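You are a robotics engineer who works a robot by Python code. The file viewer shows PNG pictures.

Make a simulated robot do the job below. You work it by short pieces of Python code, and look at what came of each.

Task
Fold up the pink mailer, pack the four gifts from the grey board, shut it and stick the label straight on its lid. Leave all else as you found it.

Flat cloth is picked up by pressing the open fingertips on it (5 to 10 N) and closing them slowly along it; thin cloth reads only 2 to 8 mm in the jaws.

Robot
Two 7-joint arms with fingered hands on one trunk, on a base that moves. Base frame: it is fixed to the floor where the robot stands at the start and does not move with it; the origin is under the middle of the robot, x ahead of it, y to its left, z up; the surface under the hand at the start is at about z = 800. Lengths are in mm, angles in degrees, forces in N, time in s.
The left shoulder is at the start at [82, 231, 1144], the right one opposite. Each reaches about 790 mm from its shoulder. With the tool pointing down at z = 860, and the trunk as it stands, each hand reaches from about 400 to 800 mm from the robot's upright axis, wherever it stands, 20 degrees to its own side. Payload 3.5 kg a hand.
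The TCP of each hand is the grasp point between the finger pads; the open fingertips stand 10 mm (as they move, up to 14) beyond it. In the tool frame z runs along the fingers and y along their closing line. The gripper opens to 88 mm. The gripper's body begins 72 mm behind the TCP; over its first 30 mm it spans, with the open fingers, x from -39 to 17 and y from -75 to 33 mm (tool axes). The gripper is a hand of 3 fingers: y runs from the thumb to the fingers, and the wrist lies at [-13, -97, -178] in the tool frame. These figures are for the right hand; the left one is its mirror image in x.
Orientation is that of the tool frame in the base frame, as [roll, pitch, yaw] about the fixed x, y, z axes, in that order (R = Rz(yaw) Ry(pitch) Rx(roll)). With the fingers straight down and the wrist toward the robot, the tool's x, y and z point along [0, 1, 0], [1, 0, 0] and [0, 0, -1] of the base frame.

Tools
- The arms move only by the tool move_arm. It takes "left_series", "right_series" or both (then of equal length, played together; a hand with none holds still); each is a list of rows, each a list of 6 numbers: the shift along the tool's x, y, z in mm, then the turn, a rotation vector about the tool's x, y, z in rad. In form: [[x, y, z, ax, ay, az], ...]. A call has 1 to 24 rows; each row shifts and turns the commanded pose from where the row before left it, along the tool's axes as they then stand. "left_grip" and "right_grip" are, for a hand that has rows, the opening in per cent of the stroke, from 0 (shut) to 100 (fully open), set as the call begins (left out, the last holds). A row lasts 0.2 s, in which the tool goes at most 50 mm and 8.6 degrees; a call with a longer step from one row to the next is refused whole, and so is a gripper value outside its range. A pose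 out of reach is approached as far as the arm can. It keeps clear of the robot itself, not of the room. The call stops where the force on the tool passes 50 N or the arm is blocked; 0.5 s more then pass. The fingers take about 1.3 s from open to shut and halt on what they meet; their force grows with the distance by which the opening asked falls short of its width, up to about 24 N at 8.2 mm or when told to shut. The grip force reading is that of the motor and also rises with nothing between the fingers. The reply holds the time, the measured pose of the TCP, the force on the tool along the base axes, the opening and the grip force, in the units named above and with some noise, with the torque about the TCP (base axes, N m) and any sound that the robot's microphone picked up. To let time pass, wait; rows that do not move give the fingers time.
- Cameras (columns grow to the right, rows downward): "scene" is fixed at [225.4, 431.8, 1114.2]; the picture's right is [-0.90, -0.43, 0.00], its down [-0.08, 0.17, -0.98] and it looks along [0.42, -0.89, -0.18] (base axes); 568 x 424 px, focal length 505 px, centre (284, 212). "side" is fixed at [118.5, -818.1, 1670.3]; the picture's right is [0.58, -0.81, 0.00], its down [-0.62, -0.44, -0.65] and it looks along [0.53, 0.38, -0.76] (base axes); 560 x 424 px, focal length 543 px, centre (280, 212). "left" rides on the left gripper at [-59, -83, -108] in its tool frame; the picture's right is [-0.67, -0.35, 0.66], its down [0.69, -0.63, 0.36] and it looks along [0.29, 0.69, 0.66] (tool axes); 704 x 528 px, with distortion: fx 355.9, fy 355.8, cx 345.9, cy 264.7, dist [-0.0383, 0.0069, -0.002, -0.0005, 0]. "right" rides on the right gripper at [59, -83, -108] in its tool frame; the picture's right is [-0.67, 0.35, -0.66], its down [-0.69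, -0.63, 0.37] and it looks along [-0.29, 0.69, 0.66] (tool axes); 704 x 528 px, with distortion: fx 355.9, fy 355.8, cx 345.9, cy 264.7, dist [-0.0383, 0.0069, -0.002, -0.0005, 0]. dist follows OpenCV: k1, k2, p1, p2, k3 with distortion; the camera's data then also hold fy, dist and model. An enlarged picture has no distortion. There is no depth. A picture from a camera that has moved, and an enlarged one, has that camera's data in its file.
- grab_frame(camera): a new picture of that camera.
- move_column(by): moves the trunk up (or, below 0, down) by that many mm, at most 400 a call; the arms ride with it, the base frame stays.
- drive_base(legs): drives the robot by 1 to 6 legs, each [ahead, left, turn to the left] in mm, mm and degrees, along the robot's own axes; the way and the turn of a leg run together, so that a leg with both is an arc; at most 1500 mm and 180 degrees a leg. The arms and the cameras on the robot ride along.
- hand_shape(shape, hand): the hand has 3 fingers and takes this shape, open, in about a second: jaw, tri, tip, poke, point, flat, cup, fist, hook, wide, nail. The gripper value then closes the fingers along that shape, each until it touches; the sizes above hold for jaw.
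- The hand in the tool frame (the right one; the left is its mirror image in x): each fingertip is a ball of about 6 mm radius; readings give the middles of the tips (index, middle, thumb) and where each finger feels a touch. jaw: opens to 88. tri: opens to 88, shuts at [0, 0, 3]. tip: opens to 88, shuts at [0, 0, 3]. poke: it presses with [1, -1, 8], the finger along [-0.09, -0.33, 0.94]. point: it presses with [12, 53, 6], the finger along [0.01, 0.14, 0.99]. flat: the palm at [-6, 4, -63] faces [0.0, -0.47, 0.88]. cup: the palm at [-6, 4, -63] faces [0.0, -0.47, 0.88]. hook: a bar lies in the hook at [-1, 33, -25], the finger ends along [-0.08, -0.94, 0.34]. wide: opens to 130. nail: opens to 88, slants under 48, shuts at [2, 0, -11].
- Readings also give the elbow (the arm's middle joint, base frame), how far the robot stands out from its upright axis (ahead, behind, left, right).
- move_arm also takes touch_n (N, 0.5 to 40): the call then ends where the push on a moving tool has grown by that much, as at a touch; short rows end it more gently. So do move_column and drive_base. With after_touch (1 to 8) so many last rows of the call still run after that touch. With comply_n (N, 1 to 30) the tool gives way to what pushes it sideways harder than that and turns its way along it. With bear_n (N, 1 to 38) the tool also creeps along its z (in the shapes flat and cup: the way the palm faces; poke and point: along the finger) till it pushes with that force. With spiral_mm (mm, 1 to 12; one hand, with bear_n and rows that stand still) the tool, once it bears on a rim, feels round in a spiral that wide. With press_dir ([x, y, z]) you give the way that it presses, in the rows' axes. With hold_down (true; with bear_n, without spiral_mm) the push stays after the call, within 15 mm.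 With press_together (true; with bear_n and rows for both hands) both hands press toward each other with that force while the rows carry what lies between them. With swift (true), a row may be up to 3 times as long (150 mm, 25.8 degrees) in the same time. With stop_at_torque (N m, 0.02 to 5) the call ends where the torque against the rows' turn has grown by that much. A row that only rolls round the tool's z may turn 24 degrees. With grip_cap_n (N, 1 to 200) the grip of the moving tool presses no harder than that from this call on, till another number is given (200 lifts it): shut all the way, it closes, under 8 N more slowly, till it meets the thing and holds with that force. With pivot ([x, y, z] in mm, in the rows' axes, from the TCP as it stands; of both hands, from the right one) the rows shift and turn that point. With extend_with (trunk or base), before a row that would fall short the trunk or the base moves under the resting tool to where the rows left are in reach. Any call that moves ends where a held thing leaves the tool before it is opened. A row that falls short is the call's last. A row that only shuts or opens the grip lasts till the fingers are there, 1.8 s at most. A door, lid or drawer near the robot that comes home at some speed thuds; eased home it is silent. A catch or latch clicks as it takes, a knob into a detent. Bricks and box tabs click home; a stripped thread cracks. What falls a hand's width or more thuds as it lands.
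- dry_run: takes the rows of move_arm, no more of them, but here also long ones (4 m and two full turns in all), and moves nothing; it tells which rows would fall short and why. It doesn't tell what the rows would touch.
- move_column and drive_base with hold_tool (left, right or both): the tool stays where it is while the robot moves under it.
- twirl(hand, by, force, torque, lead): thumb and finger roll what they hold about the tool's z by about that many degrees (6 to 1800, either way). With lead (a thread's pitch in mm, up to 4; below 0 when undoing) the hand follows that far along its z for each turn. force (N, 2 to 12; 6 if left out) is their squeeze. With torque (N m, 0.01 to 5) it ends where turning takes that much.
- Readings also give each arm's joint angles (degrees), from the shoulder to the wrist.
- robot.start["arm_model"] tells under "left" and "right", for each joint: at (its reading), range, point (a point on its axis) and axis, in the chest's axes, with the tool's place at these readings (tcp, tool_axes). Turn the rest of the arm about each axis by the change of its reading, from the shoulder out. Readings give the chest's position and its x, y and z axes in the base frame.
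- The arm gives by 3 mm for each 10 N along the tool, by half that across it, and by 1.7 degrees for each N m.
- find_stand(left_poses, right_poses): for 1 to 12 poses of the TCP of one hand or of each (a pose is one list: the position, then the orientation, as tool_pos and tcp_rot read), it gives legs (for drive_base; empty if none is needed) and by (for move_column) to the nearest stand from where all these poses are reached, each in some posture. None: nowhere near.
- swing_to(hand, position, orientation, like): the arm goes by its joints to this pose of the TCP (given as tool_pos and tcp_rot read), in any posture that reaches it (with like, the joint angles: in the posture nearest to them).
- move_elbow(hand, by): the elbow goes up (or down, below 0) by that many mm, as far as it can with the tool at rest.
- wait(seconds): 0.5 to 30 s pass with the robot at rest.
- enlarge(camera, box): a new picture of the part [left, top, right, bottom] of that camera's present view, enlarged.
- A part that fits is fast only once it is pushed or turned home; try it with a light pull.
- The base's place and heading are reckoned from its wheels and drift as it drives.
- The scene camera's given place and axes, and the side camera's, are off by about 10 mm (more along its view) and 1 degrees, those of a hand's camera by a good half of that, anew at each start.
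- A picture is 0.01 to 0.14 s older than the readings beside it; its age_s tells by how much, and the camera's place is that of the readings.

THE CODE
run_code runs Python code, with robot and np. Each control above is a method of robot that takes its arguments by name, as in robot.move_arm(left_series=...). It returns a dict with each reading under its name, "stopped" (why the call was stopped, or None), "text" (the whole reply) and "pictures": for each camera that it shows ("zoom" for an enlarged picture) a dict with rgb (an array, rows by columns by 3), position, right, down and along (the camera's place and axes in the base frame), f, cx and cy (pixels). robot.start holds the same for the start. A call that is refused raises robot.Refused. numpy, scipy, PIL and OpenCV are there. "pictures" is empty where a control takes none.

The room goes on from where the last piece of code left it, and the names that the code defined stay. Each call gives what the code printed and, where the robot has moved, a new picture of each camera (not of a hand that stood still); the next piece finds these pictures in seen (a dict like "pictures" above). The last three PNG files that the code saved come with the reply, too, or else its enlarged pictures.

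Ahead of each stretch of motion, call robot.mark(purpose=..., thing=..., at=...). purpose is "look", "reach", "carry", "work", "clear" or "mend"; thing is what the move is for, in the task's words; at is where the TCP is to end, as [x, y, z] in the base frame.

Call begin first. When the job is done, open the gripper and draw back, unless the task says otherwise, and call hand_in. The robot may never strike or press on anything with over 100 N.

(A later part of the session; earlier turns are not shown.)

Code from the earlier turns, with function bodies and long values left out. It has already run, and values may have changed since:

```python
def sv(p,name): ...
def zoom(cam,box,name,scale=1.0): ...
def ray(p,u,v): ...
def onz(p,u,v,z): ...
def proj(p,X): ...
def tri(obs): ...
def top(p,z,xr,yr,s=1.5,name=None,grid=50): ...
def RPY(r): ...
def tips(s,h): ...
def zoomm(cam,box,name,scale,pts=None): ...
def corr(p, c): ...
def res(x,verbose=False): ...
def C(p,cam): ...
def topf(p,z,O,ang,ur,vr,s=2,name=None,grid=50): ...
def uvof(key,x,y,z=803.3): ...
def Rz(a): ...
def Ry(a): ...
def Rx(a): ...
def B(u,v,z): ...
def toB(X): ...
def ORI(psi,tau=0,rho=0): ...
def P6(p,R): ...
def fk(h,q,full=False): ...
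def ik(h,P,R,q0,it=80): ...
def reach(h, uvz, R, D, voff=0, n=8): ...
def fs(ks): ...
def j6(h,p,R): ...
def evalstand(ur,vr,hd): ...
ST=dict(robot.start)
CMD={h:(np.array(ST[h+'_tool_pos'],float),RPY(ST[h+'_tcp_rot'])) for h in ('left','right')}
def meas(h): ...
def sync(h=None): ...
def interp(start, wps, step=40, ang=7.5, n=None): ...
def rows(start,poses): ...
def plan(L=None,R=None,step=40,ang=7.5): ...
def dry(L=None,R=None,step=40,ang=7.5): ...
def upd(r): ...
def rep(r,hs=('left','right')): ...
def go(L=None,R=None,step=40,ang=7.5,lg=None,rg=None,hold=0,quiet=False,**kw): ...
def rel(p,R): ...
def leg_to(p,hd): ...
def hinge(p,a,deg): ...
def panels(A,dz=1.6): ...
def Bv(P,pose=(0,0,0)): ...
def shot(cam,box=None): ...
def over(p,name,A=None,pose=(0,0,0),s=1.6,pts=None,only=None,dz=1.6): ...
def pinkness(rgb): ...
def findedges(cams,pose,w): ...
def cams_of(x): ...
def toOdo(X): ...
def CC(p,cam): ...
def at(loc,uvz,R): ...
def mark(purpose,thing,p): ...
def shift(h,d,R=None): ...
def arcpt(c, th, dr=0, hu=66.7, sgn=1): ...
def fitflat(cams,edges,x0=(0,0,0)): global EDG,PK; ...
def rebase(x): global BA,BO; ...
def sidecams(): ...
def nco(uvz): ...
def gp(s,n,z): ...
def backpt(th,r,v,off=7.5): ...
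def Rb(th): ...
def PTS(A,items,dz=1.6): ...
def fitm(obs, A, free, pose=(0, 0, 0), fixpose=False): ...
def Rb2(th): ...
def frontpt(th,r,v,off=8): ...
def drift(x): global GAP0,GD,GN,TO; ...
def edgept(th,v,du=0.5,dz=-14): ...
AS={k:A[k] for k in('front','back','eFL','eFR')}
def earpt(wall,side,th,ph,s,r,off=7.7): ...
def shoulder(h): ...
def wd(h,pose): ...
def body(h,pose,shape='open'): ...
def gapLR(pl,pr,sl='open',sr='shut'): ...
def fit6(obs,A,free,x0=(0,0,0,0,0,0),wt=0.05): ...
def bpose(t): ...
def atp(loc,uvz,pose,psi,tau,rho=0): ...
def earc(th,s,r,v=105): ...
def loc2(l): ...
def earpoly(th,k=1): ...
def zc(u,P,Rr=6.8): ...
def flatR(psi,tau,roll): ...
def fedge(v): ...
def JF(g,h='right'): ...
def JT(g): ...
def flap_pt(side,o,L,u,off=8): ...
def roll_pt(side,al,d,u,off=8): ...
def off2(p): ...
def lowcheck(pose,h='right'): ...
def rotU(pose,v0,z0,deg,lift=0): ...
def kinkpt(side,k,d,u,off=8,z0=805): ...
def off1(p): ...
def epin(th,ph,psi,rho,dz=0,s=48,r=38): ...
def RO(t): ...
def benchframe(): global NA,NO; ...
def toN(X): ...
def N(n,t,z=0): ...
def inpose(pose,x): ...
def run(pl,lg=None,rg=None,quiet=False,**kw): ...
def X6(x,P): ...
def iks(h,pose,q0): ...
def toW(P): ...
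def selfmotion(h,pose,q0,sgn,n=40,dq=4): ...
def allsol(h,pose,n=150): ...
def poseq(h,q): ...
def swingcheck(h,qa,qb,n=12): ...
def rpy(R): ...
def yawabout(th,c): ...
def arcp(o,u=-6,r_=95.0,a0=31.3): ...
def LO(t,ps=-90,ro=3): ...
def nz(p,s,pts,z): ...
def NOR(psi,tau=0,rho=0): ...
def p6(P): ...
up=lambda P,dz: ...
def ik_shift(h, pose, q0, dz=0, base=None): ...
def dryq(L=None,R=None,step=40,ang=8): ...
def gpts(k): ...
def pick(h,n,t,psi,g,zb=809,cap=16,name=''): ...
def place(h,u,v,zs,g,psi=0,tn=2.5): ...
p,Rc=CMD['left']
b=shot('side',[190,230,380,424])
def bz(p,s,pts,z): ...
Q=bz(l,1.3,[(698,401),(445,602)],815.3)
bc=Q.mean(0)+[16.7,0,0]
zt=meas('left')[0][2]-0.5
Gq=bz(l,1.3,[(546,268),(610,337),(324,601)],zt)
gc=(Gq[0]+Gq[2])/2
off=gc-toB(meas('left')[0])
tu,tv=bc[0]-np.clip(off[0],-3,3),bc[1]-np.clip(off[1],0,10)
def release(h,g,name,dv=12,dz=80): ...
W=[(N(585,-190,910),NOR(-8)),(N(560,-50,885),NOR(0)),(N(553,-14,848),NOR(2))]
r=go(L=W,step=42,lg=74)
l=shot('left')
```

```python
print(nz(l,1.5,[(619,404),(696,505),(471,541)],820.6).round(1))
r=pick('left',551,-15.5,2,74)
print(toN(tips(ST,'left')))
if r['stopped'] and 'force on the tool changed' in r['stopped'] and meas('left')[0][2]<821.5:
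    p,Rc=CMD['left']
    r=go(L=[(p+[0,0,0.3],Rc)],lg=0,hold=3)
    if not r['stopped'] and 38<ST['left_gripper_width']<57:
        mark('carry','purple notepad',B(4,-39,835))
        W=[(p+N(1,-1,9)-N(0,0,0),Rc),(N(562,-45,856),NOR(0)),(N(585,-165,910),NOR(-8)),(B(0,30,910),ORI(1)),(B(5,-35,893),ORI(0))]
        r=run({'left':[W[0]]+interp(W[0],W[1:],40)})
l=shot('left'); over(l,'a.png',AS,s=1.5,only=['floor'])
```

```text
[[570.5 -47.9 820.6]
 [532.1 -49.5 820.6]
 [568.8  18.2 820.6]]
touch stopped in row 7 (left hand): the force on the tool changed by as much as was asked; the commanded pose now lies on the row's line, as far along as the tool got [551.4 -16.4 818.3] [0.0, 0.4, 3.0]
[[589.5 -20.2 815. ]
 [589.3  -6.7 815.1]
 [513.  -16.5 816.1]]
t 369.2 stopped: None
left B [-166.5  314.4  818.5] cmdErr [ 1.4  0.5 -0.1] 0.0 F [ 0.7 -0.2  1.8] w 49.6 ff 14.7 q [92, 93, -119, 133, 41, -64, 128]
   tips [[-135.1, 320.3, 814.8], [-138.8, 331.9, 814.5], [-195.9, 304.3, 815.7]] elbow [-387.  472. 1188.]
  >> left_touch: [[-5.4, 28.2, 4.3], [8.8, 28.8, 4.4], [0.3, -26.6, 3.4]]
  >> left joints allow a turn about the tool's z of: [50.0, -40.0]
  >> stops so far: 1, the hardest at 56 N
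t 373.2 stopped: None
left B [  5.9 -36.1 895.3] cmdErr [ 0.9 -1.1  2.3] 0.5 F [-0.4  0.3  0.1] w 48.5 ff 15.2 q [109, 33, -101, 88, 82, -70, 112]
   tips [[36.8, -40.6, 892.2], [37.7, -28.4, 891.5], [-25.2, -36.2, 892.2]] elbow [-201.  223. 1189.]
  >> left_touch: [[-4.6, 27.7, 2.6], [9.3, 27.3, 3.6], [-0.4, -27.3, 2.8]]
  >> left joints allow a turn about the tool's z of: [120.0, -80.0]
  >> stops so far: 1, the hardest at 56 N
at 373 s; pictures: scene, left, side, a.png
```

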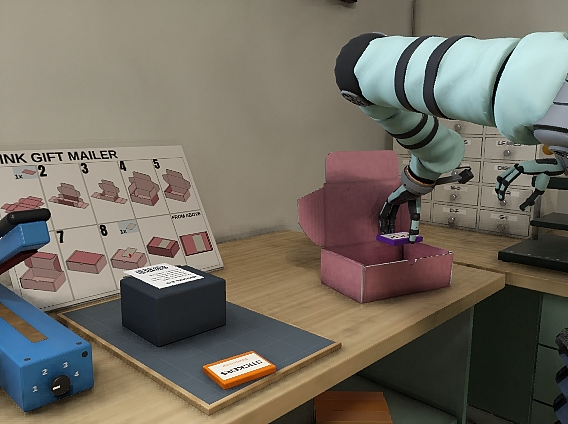

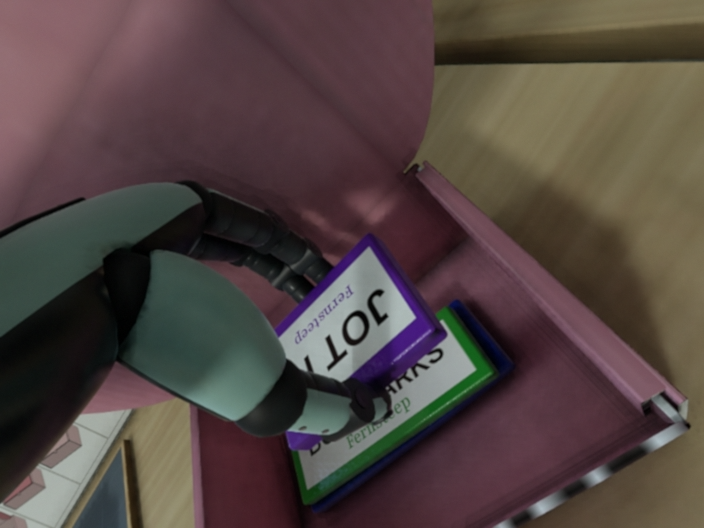

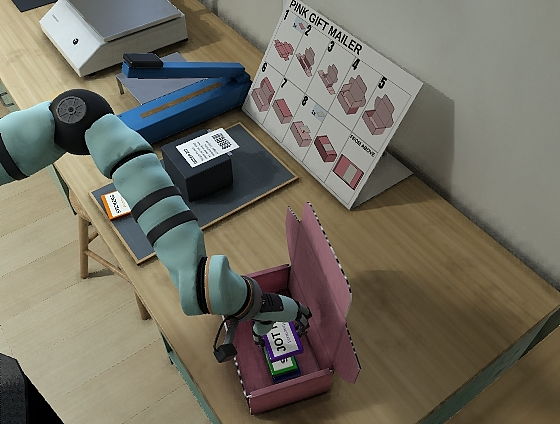

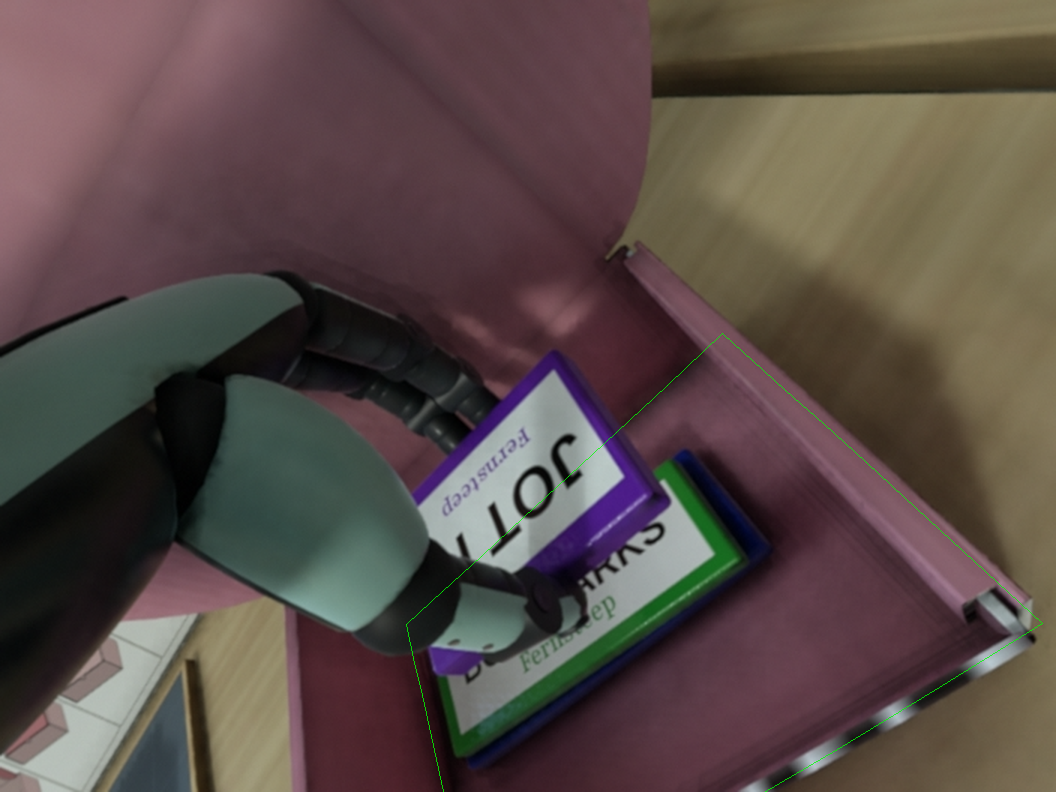

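```python
Q=bz(l,1.5,[(714,555),(462,735)],824.8); gc=Q.mean(0)+[16,0,0]; print(Q.round(1),gc)
print(bz(l,1.5,[(554,369),(625,478)],meas('left')[0][2]+2).round(1),toB(meas('left')[0]))
r=place('left',gc[0]-3,-37,824.8,70)
if r['stopped'] and 'force on the tool changed' in r['stopped'] and meas('left')[0][2]<839:
    rel=release('left',70,'purple notepad',dv=15,dz=75)
    r=run({'left':rel},lg=70)
l=shot('left'); over(l,'a.png',AS,s=1.5,only=['floor'])
```

```text
[[-10.8 -54.9 824.8]
 [ -7.   68.6 824.8]] [  7.1   6.8 824.8]
[[ 26.2 -66.1 897.3]
 [-13.8 -65.8 897.3]] [  5.9 -36.1 895.3]
touch stopped in row 7 (left hand): the force on the tool changed by as much as was asked; the commanded pose now lies on the row's line, as far along as the tool got [  2.1 -36.9 833.4] [0.1, -0.7, 0.2]
t 378.6 stopped: None
left B [ -3.1 -21.4 910.5] cmdErr [-1.2  0.5  2.1] 0.3 F [ 0.8 -0.  -1.2] w 62.9 ff 0.1 q [110, 37, -101, 93, 83, -71, 113]
   tips [[34.1, -26.4, 907.4], [33.3, -12.2, 907.4], [-40.6, -21.5, 907.2]] elbow [-205.  238. 1200.]
  >> left joints allow a turn about the tool's z of: [130.0, -80.0]
  >> stops so far: 1, the hardest at 56 N
at 379 s; pictures: scene, left, side, a.png
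```

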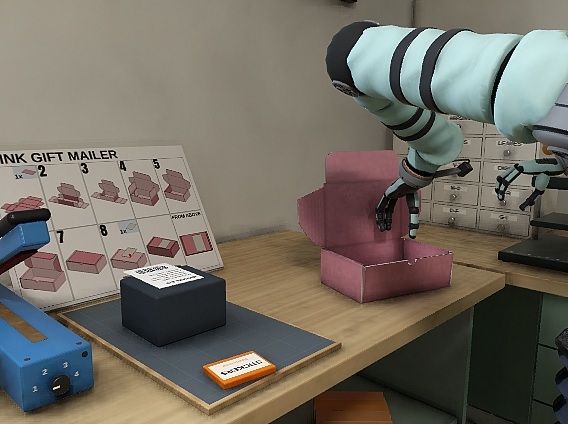

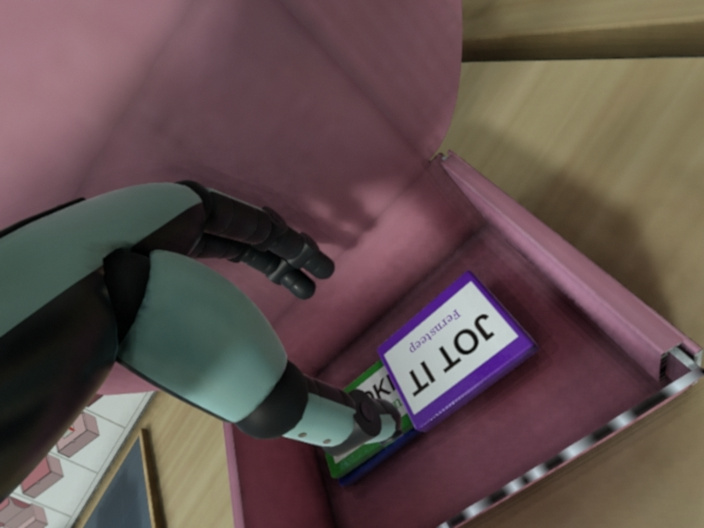

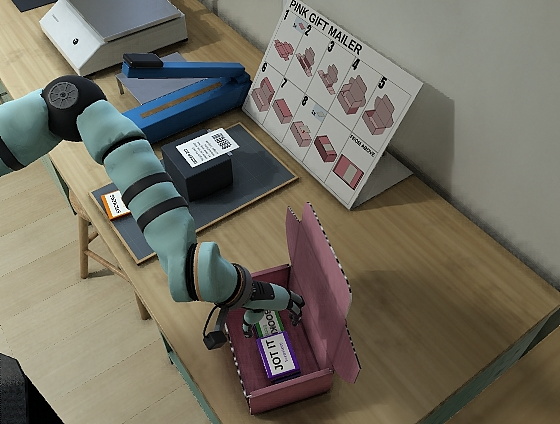

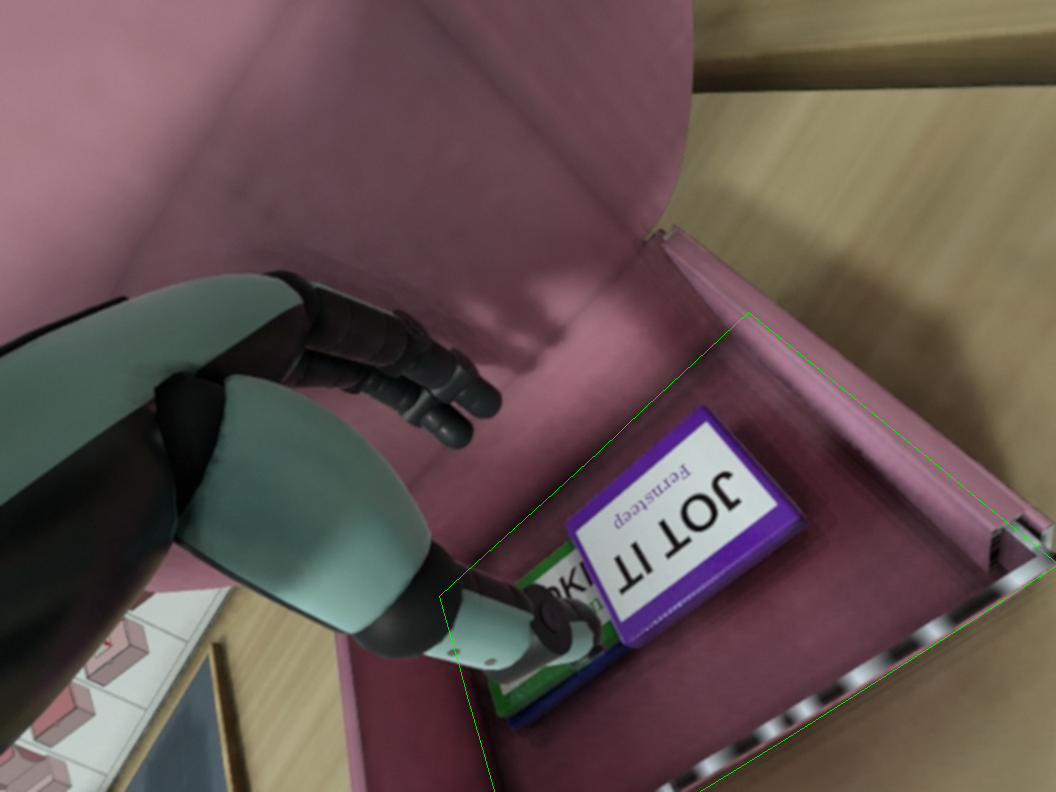

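```python
import inspect
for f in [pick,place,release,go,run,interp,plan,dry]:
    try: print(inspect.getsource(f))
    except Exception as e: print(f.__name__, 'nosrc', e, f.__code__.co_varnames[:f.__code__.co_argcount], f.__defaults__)
rep()
p=shot('side',[190,190,380,424])
```

```text
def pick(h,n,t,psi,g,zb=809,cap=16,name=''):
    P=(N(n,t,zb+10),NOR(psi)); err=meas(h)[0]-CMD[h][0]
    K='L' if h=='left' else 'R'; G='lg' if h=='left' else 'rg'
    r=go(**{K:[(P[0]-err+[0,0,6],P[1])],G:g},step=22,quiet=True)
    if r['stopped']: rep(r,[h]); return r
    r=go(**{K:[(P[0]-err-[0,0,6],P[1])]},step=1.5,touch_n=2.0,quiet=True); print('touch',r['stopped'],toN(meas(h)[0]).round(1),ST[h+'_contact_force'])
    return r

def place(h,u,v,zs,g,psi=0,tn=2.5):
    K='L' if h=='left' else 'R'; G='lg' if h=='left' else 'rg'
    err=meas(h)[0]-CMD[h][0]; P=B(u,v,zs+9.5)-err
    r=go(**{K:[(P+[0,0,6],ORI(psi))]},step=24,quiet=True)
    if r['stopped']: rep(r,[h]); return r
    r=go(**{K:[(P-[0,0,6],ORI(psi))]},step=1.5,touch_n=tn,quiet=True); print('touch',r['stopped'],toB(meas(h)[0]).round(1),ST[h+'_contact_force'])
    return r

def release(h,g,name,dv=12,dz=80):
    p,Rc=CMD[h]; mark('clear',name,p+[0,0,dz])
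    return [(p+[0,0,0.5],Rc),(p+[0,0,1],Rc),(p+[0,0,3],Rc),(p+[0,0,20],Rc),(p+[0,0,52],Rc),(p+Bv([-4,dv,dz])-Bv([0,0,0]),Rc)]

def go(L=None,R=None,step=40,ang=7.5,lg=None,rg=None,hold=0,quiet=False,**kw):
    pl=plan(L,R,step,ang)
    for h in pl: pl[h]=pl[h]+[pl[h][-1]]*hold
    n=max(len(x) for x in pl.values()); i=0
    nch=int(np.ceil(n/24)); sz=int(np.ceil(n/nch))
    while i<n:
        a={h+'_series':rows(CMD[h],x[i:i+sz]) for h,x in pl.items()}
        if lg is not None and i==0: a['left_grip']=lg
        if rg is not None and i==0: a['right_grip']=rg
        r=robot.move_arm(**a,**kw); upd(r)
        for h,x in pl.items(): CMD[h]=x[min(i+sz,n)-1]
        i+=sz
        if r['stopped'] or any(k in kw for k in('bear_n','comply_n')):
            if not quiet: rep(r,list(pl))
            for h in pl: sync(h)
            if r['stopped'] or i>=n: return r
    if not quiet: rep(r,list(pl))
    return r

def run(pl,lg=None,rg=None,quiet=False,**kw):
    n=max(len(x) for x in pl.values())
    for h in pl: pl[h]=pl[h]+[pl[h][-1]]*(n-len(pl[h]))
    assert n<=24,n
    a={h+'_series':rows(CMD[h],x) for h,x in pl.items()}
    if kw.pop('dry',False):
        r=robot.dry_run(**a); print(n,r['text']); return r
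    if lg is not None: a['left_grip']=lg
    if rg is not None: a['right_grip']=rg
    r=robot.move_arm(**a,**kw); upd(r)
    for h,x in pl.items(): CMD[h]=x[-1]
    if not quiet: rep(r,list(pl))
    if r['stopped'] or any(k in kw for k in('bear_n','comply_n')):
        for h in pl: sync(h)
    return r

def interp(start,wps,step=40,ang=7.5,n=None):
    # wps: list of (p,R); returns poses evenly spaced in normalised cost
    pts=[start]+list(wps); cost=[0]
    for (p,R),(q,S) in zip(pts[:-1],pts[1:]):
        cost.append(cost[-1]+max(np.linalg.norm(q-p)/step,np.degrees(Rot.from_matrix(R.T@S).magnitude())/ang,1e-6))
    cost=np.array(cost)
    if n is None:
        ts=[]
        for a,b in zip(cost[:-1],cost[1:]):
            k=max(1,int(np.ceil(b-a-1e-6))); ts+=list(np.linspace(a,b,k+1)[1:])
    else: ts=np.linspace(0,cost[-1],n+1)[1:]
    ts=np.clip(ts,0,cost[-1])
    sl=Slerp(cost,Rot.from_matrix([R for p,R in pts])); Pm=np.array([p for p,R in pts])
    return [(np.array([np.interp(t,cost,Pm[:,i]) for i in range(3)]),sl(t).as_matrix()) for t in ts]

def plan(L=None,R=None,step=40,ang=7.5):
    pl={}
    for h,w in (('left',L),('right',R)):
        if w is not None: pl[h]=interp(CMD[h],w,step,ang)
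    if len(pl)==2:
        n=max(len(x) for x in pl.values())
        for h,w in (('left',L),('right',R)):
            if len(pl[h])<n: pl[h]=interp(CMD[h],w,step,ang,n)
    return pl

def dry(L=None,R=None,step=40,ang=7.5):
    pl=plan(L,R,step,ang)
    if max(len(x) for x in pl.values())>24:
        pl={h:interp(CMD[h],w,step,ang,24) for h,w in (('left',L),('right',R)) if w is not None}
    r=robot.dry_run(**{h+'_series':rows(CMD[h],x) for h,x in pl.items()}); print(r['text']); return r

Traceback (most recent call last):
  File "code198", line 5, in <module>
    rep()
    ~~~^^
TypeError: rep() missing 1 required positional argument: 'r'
at 379 s; pictures: none, as the robot has not moved
```

```python
print(AS)
p=shot('side')
```

```text
{'front': np.float64(86.87544399428876), 'back': np.float64(80.47976879602422), 'eFL': 91, 'eFR': 100, 'eBR': 90, 'eBL': 91, 'oR': 90, 'sR': 88, 'iR': 92, 'oL': 90, 'sL': 88, 'iL': 92, 'lid': np.float64(7.0470963071171395)}
at 379 s; pictures: none, as the robot has not moved
```

```python
p=shot('side'); over(p,'s1.png',None,s=2.0,pts=[N(545,86,818.6)])
p=shot('scene'); over(p,'s2.png',None,s=2.0,pts=[N(545,86,818.6)])
p=shot('left'); over(p,'s3.png',None,s=1.5)
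```

```text
at 379 s; pictures: s1.png, s2.png, s3.png
```

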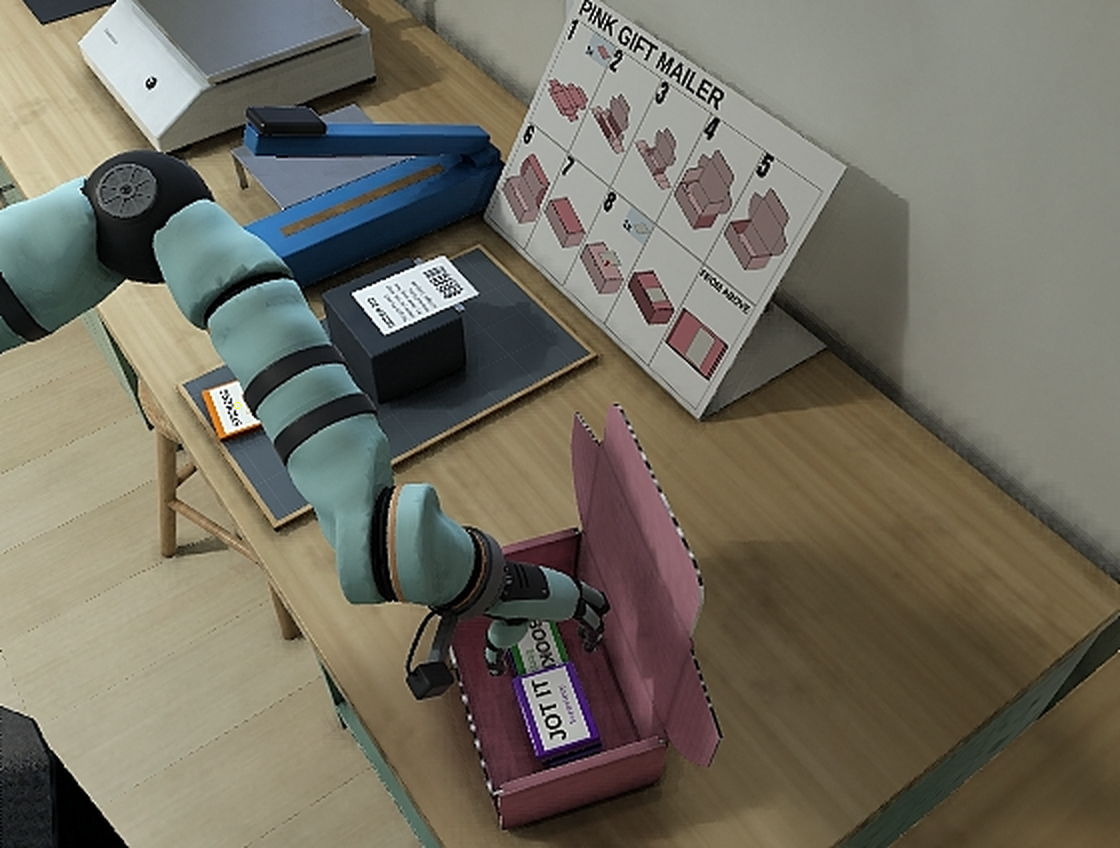

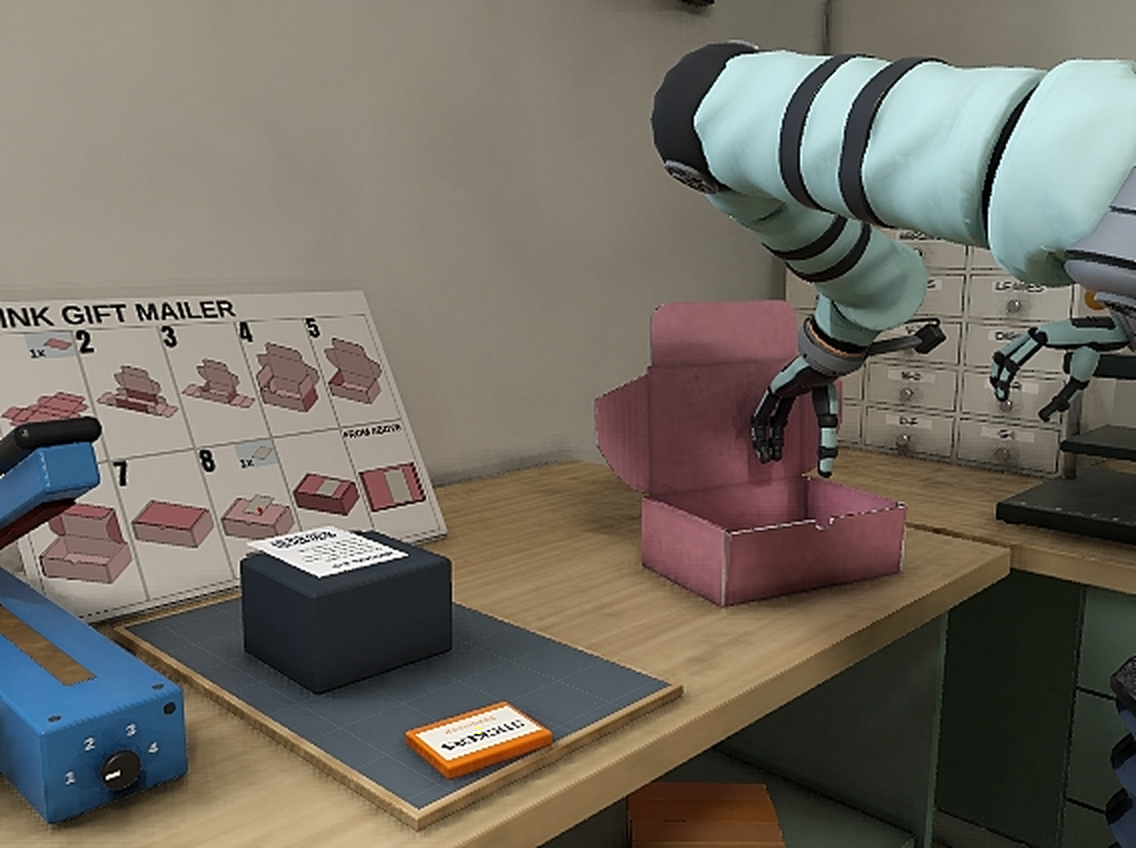

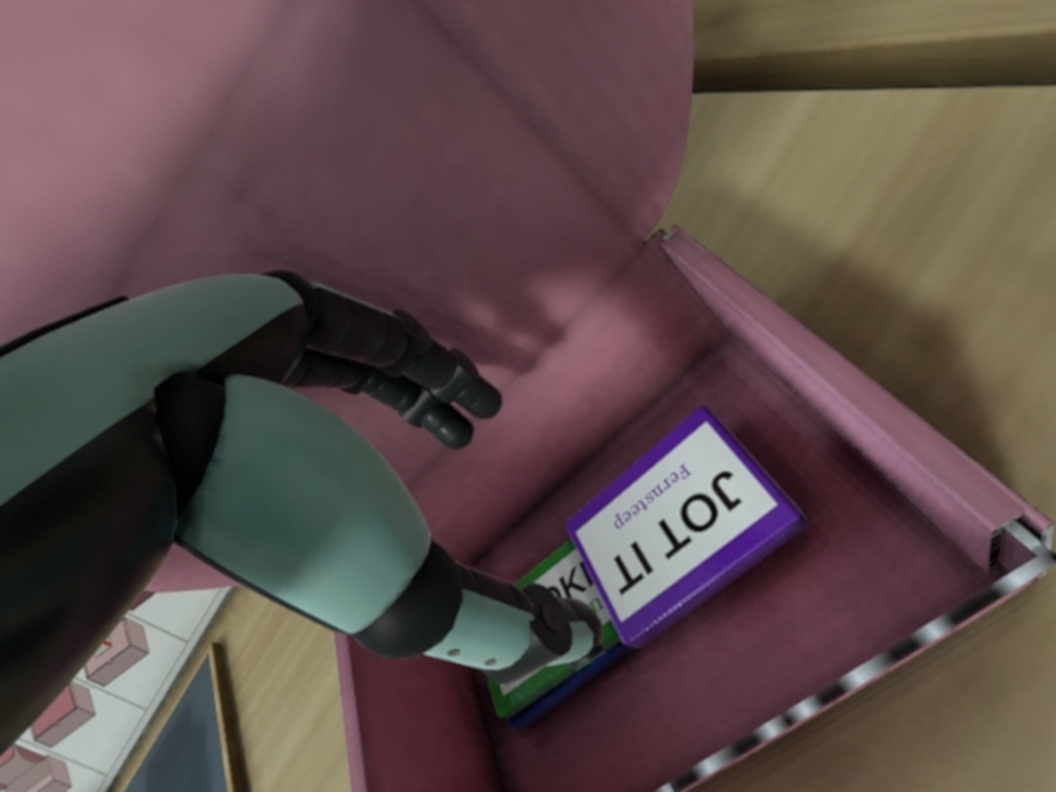

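```python
W=[(N(585,-190,910),NOR(-14)),(N(556,-20,880),NOR(-10)),(N(545,86,848),NOR(-9))]
r=dry(L=W)
if 'short' not in r['text']:
    mark('reach','orange stickers gift',N(545,86,819))
    r=go(L=W,step=45,lg=74)
    p=shot('left'); over(p,'s3.png',None,s=1.5,pts=[N(545,86,818.6)])
```

```text
every row is in reach
left fingertips at the last pose, as now bent (base frame): [[576.0, -129.0, 846.0], [583.0, -117.0, 845.0], [513.0, -88.0, 846.0]]
t 382.0 stopped: None
left B [-203.1  410.2  851.4] cmdErr [0.2 0.  3.4] 0.3 F [ 0.8 -0.1  1.2] w 65.9 ff 0.0 q [89, 117, -116, 129, 45, -33, 81]
   tips [[-164.2, 409.9, 849.0], [-166.6, 424.3, 847.8], [-241.7, 405.4, 848.4]] elbow [-511.  489. 1212.]
  >> left joints allow a turn about the tool's z of: [10.0, -70.0]
  >> stops so far: 1, the hardest at 56 N
at 382 s; pictures: scene, left, side, s3.png
```

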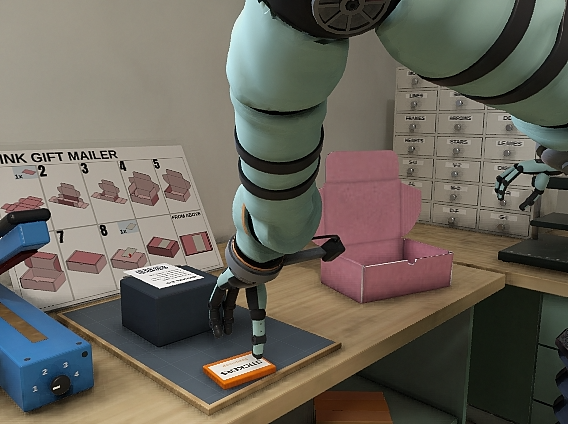

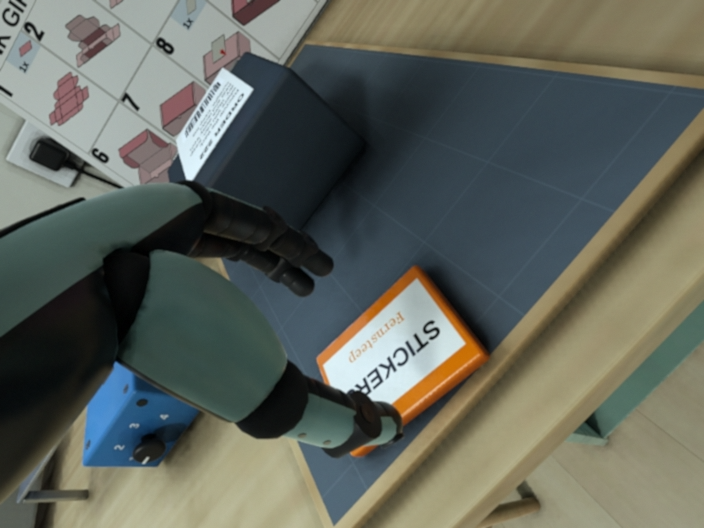

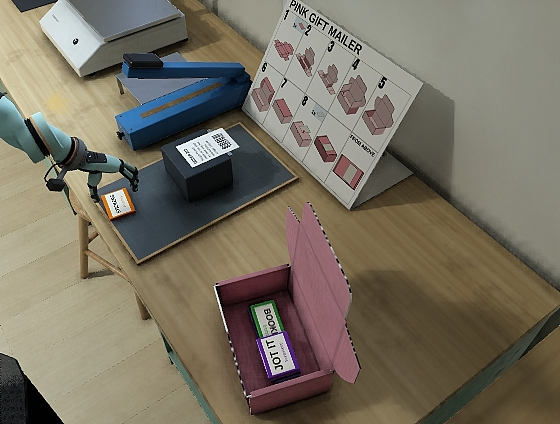

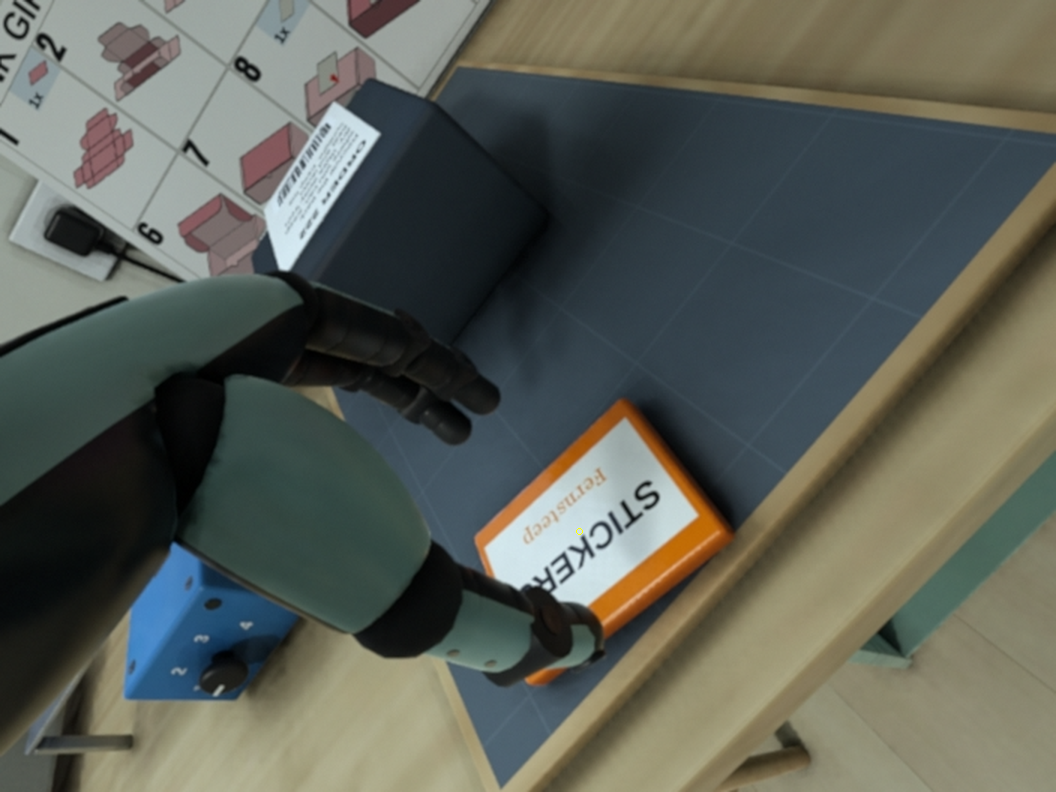

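```python
c=nz(p,1.5,[(623,399),(733,534),(474,537),(535,680)],818.6); print(c.round(1), c.mean(0))
print(np.degrees(np.arctan2(*(c[0]-c[1])[[1,0]])), np.degrees(np.arctan2(*(c[2]-c[0])[[1,0]]))-90)
print(nz(p,1.5,[(800,475),(815,483),(600,672),(610,690)],809).round(1))
print(toN(tips(ST,'left')).round(1))
```

```text
[[564.2  47.7 818.6]
 [510.8  55.1 818.6]
 [576.6 118.6 818.6]
 [523.8 124.1 818.6]] [543.8  86.4 818.6]
-7.829519958364733 -9.916681833469923
[[512.2  33.8 809. ]
 [508.2  33.2 809. ]
 [515.8 110.3 809. ]
 [510.5 110.7 809. ]]
[[582.4  74.5 849. ]
 [584.2  89.  847.8]
 [506.9  92.4 848.4]]
at 382 s; pictures: none, as the robot has not moved
```

```python
r=pick('left',544,86.4,-9,74)
rep(r,['left'])
```

```text
touch stopped in row 4 (left hand): the force on the tool changed by as much as was asked; the commanded pose now lies on the row's line, as far along as the tool got [545.8  87.7 819.4] [-0.6, -0.9, 0.2]
t 384.3 stopped: stopped in row 4 (left hand): the force on the tool changed by as much as was asked; the commanded pose now lies on the row's line, as far along as the tool got
left B [-203.1  412.   819.4] cmdErr [0. 0. 0.] 0.0 F [ 0.1 -1.1  0.2] w 65.9 ff 0.1 q [87, 112, -121, 126, 29, -30, 96]
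   tips [[-164.2, 411.6, 817.1], [-165.4, 426.3, 815.1], [-241.7, 407.2, 816.3]] elbow [-486.  491. 1203.]
  >> left_touch: [-, [6.9, 39.1, 9.9], -]
  >> left joints allow a turn about the tool's z of: [10.0, -70.0]
  >> stops so far: 1, the hardest at 56 N
  >> stopped in row 4 (left hand): the force on the tool changed by as much as was asked; the commanded pose now lies on the row's line, as far along as the tool got
at 384 s; pictures: scene, left, side
```

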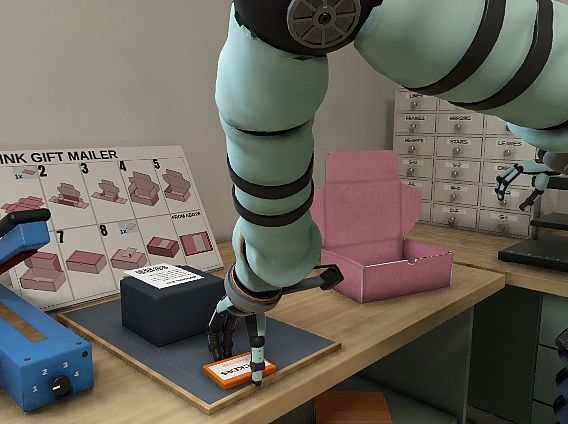

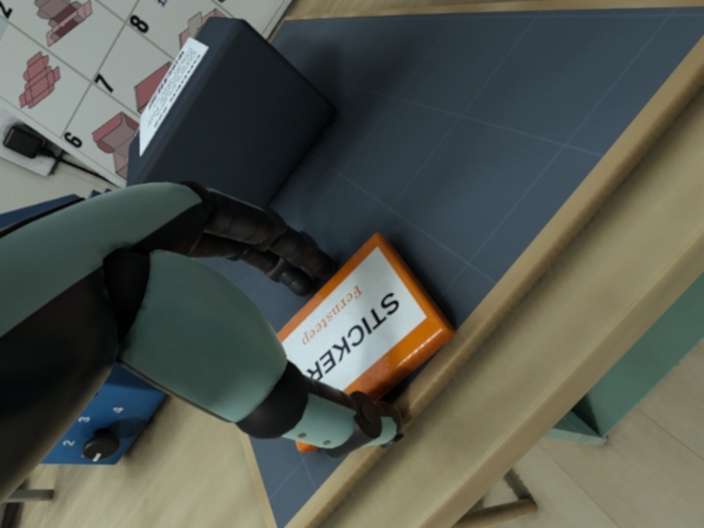

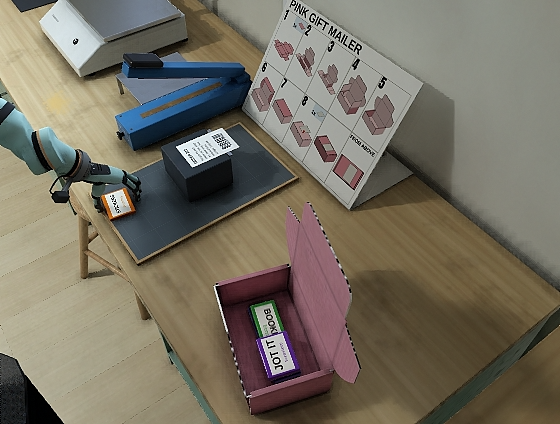

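```python
p0,R0_=CMD['left']
r=go(L=[(p0+[0,0,0.3],R0_)],lg=0,hold=3)
```

```text
t 386.0 stopped: None
left B [-203.7  412.2  819.8] cmdErr [-0.7  0.2  0.1] 0.1 F [ 0.1 -0.6  1.8] w 49.6 ff 15.0 q [87, 112, -120, 126, 29, -30, 95]
   tips [[-174.6, 410.6, 817.5], [-174.5, 424.6, 816.7], [-235.3, 408.6, 816.8]] elbow [-486.  491. 1203.]
  >> left_touch: [[-5.3, 25.7, 2.8], [8.9, 25.6, 3.1], [-0.5, -29.3, 3.6]]
  >> left joints allow a turn about the tool's z of: [10.0, -70.0]
  >> stops so far: 1, the hardest at 56 N
at 386 s; pictures: scene, left, side
```

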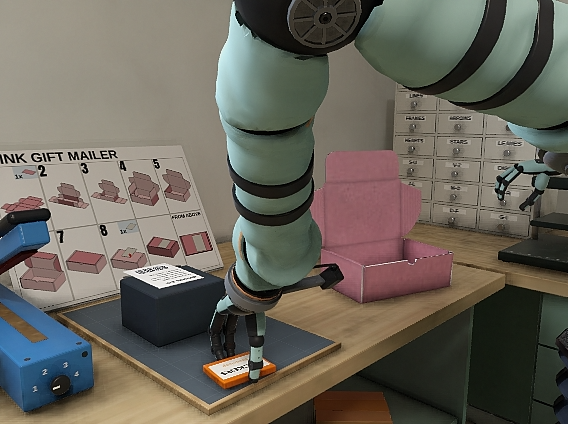

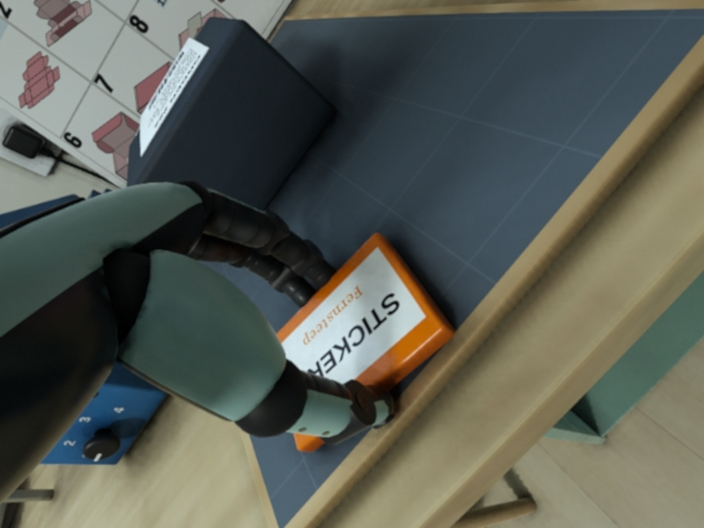

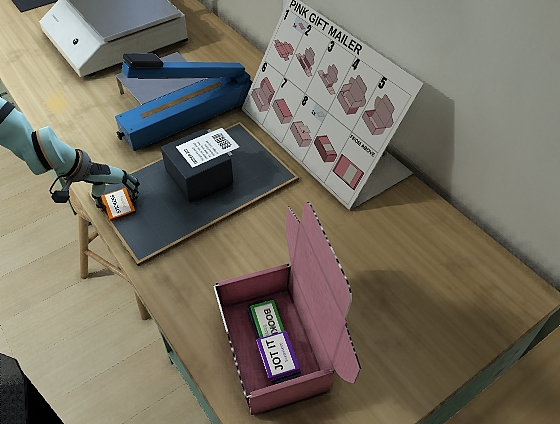

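```python
p0,R0_=CMD['left']
W=[(p0+[0,0,10],R0_),(p0+[0,0,28],R0_),(N(562,-45,872),NOR(-11)),(N(585,-175,912),NOR(-14)),(B(3,60,906),ORI(0)),(B(5,43,893),ORI(0))]
r=dry(L=W)
if 'short' not in r['text']:
    mark('carry','orange stickers gift',B(5,42,834.5))
    r=go(L=W,step=38)
    p=shot('left'); over(p,'s3.png',AS,s=1.5,only=['floor','iL','oL','front'],pts=[B(5,42,824.8)])
```

```text
every row is in reach
left fingertips at the last pose, as now bent (base frame): [[511.0, -547.0, 890.0], [520.0, -537.0, 890.0], [465.0, -507.0, 890.0]]
t 390.0 stopped: None
left B [  5.9  43.4 894. ] cmdErr [0.9 0.4 1. ] 0.1 F [-0.3 -0.3  0. ] w 48.5 ff 14.8 q [106, 46, -101, 97, 77, -68, 108]
   tips [[34.6, 38.0, 891.7], [36.5, 51.9, 891.0], [-25.9, 43.9, 890.9]] elbow [-216.  293. 1188.]
  >> left_touch: [[-4.8, 26.2, 4.0], [9.2, 26.6, 4.0], [-0.2, -27.4, 2.5]]
  >> left joints allow a turn about the tool's z of: [40.0, -90.0]
  >> stops so far: 1, the hardest at 56 N
at 390 s; pictures: scene, left, side, s3.png
```

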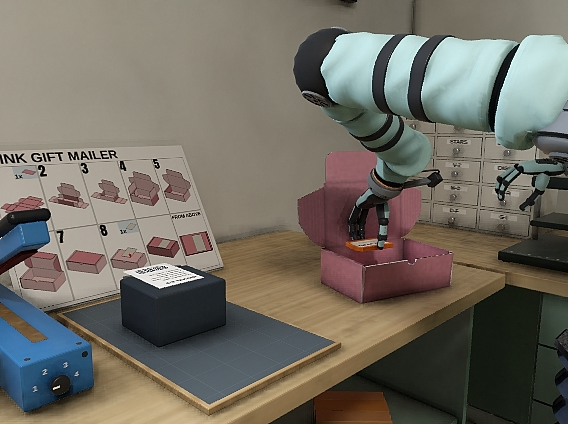

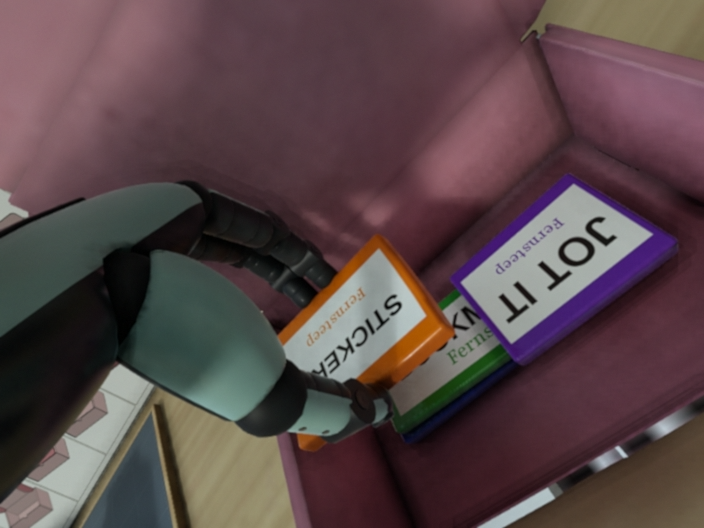

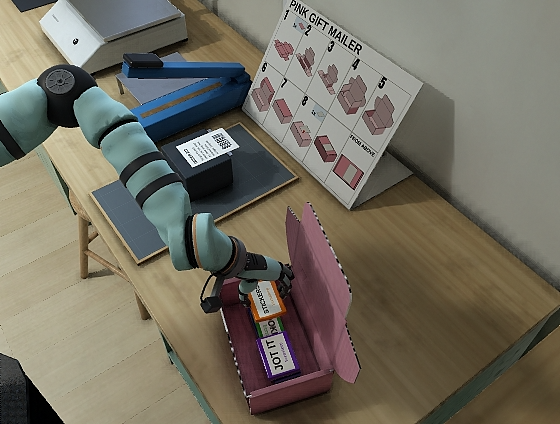

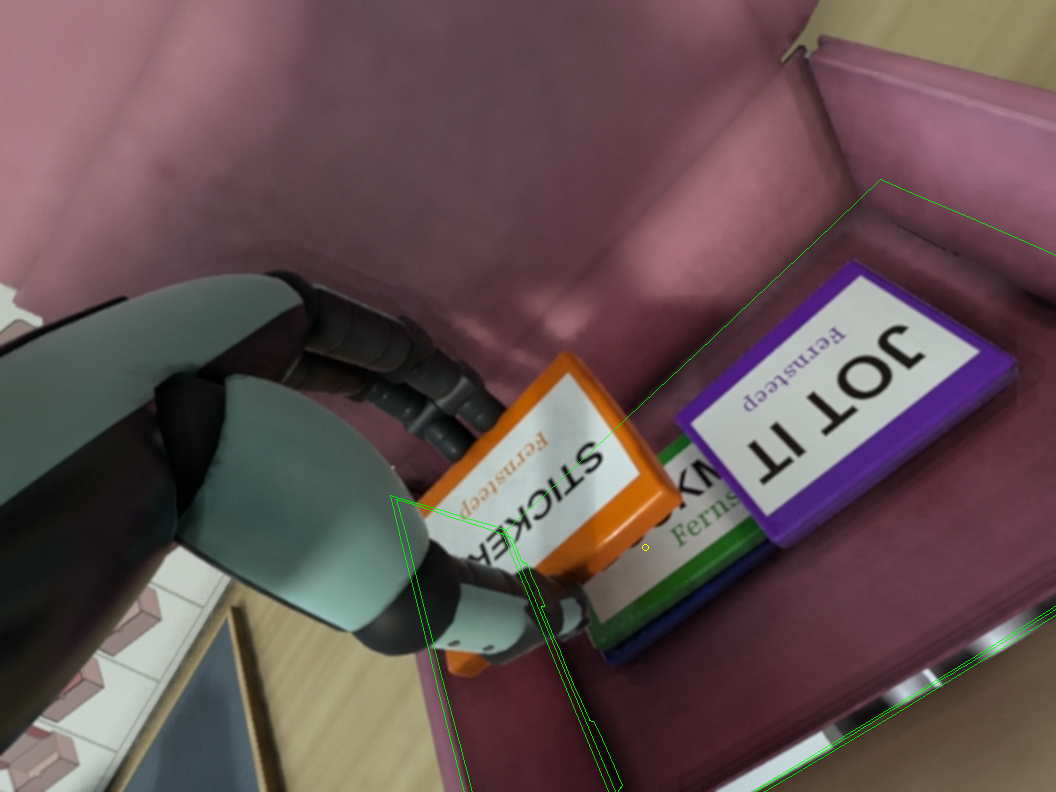

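```python
print('purple',bz(p,1.5,[(676,415),(778,538),(856,260),(1016,362)],836).round(1))
zt=meas('left')[0][2]-819.8+818.6
print('orange',bz(p,1.5,[(567,351),(680,492),(452,672)],zt).round(1))
print('green',bz(p,1.5,[(598,645)],824.8).round(1))
```

```text
purple [[ 29.2   3.5 836. ]
 [-22.7   3.9 836. ]
 [ 26.7 -68.  836. ]
 [-24.6 -66.4 836. ]]
orange [[ 30.3   7.6 892.8]
 [-22.8   5.8 892.8]
 [-20.7  78.5 892.8]]
green [[-11.4  75.2 824.8]]
at 390 s; pictures: none, as the robot has not moved
```

```python
mark('carry','orange stickers gift',B(5,46,835))
r=place('left',5,46,825.8,70)
rep(r,['left'])
```

```text
touch stopped in row 6 (left hand): the force on the tool changed by as much as was asked; the commanded pose now lies on the row's line, as far along as the tool got [  4.7  46.7 835.7] [0.6, 0.4, 1.4]
t 392.7 stopped: stopped in row 6 (left hand): the force on the tool changed by as much as was asked; the commanded pose now lies on the row's line, as far along as the tool got
left B [  4.7  46.7 835.7] cmdErr [0. 0. 0.] 0.0 F [0.2 0.7 1.4] w 48.3 ff 14.9 q [99, 43, -102, 94, 68, -65, 111]
   tips [[33.4, 41.3, 833.4], [35.3, 55.2, 832.7], [-27.8, 46.7, 832.1]] elbow [-212.  286. 1150.]
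  >> left_touch: [[-4.7, 25.6, 4.1], [9.3, 26.4, 4.0], [-0.3, -27.8, 3.0]]
  >> left joints allow a turn about the tool's z of: [40.0, -90.0]
  >> stops so far: 1, the hardest at 56 N
  >> stopped in row 6 (left hand): the force on the tool changed by as much as was asked; the commanded pose now lies on the row's line, as far along as the tool got
at 393 s; pictures: scene, left, side
```

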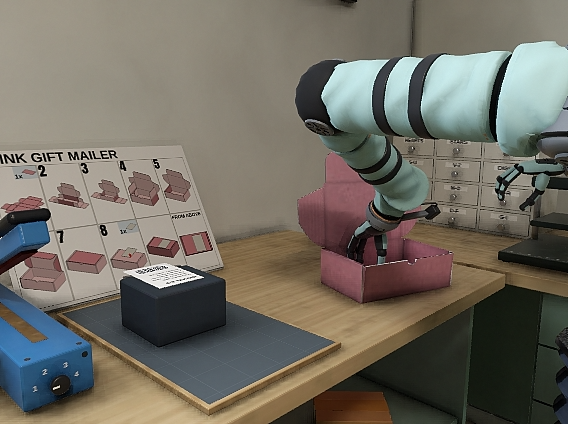

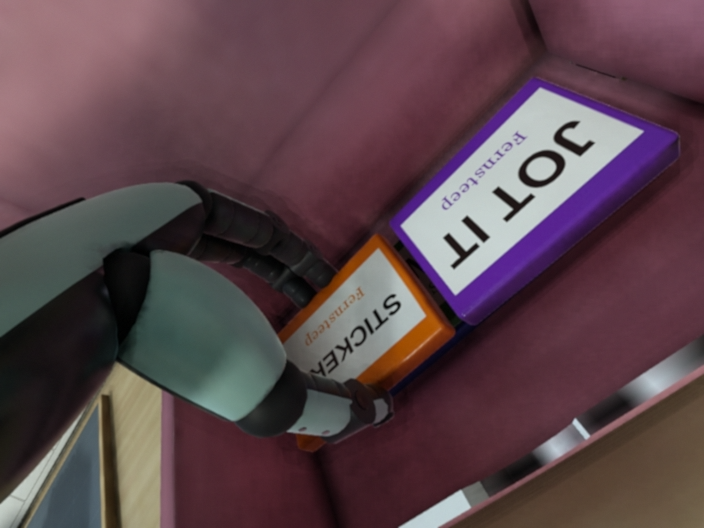

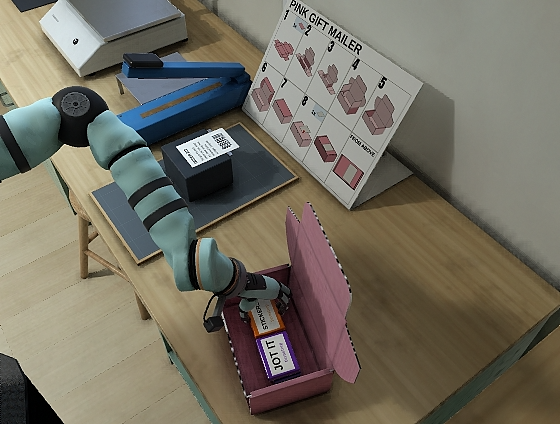

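```python
r=run({'left':release('left',70,'orange stickers gift',dv=4,dz=75)},lg=70)
pL=shot('left'); pS=shot('side',[190,180,400,424]); pC=shot('scene',[280,130,480,320])
over(pL,'s1.png',None,s=1.5); over(pS,'s2.png',None,s=1.5); over(pC,'s3.png',None,s=1.5)
```

```text
t 395.2 stopped: None
left B [  0.7  48.1 907.2] cmdErr [ 0.1 -2.6 -3.5] 0.1 F [ 0.6  1.  -0.3] w 62.7 ff 0.1 q [106, 48, -100, 99, 78, -69, 107]
   tips [[37.5, 43.0, 903.8], [38.4, 57.2, 904.0], [-37.9, 48.0, 904.6]] elbow [-221.  301. 1196.]
  >> left joints allow a turn about the tool's z of: [130.0, -90.0]
  >> stops so far: 1, the hardest at 56 N
at 395 s; pictures: scene, left, side, s1.png, s2.png, s3.png
```

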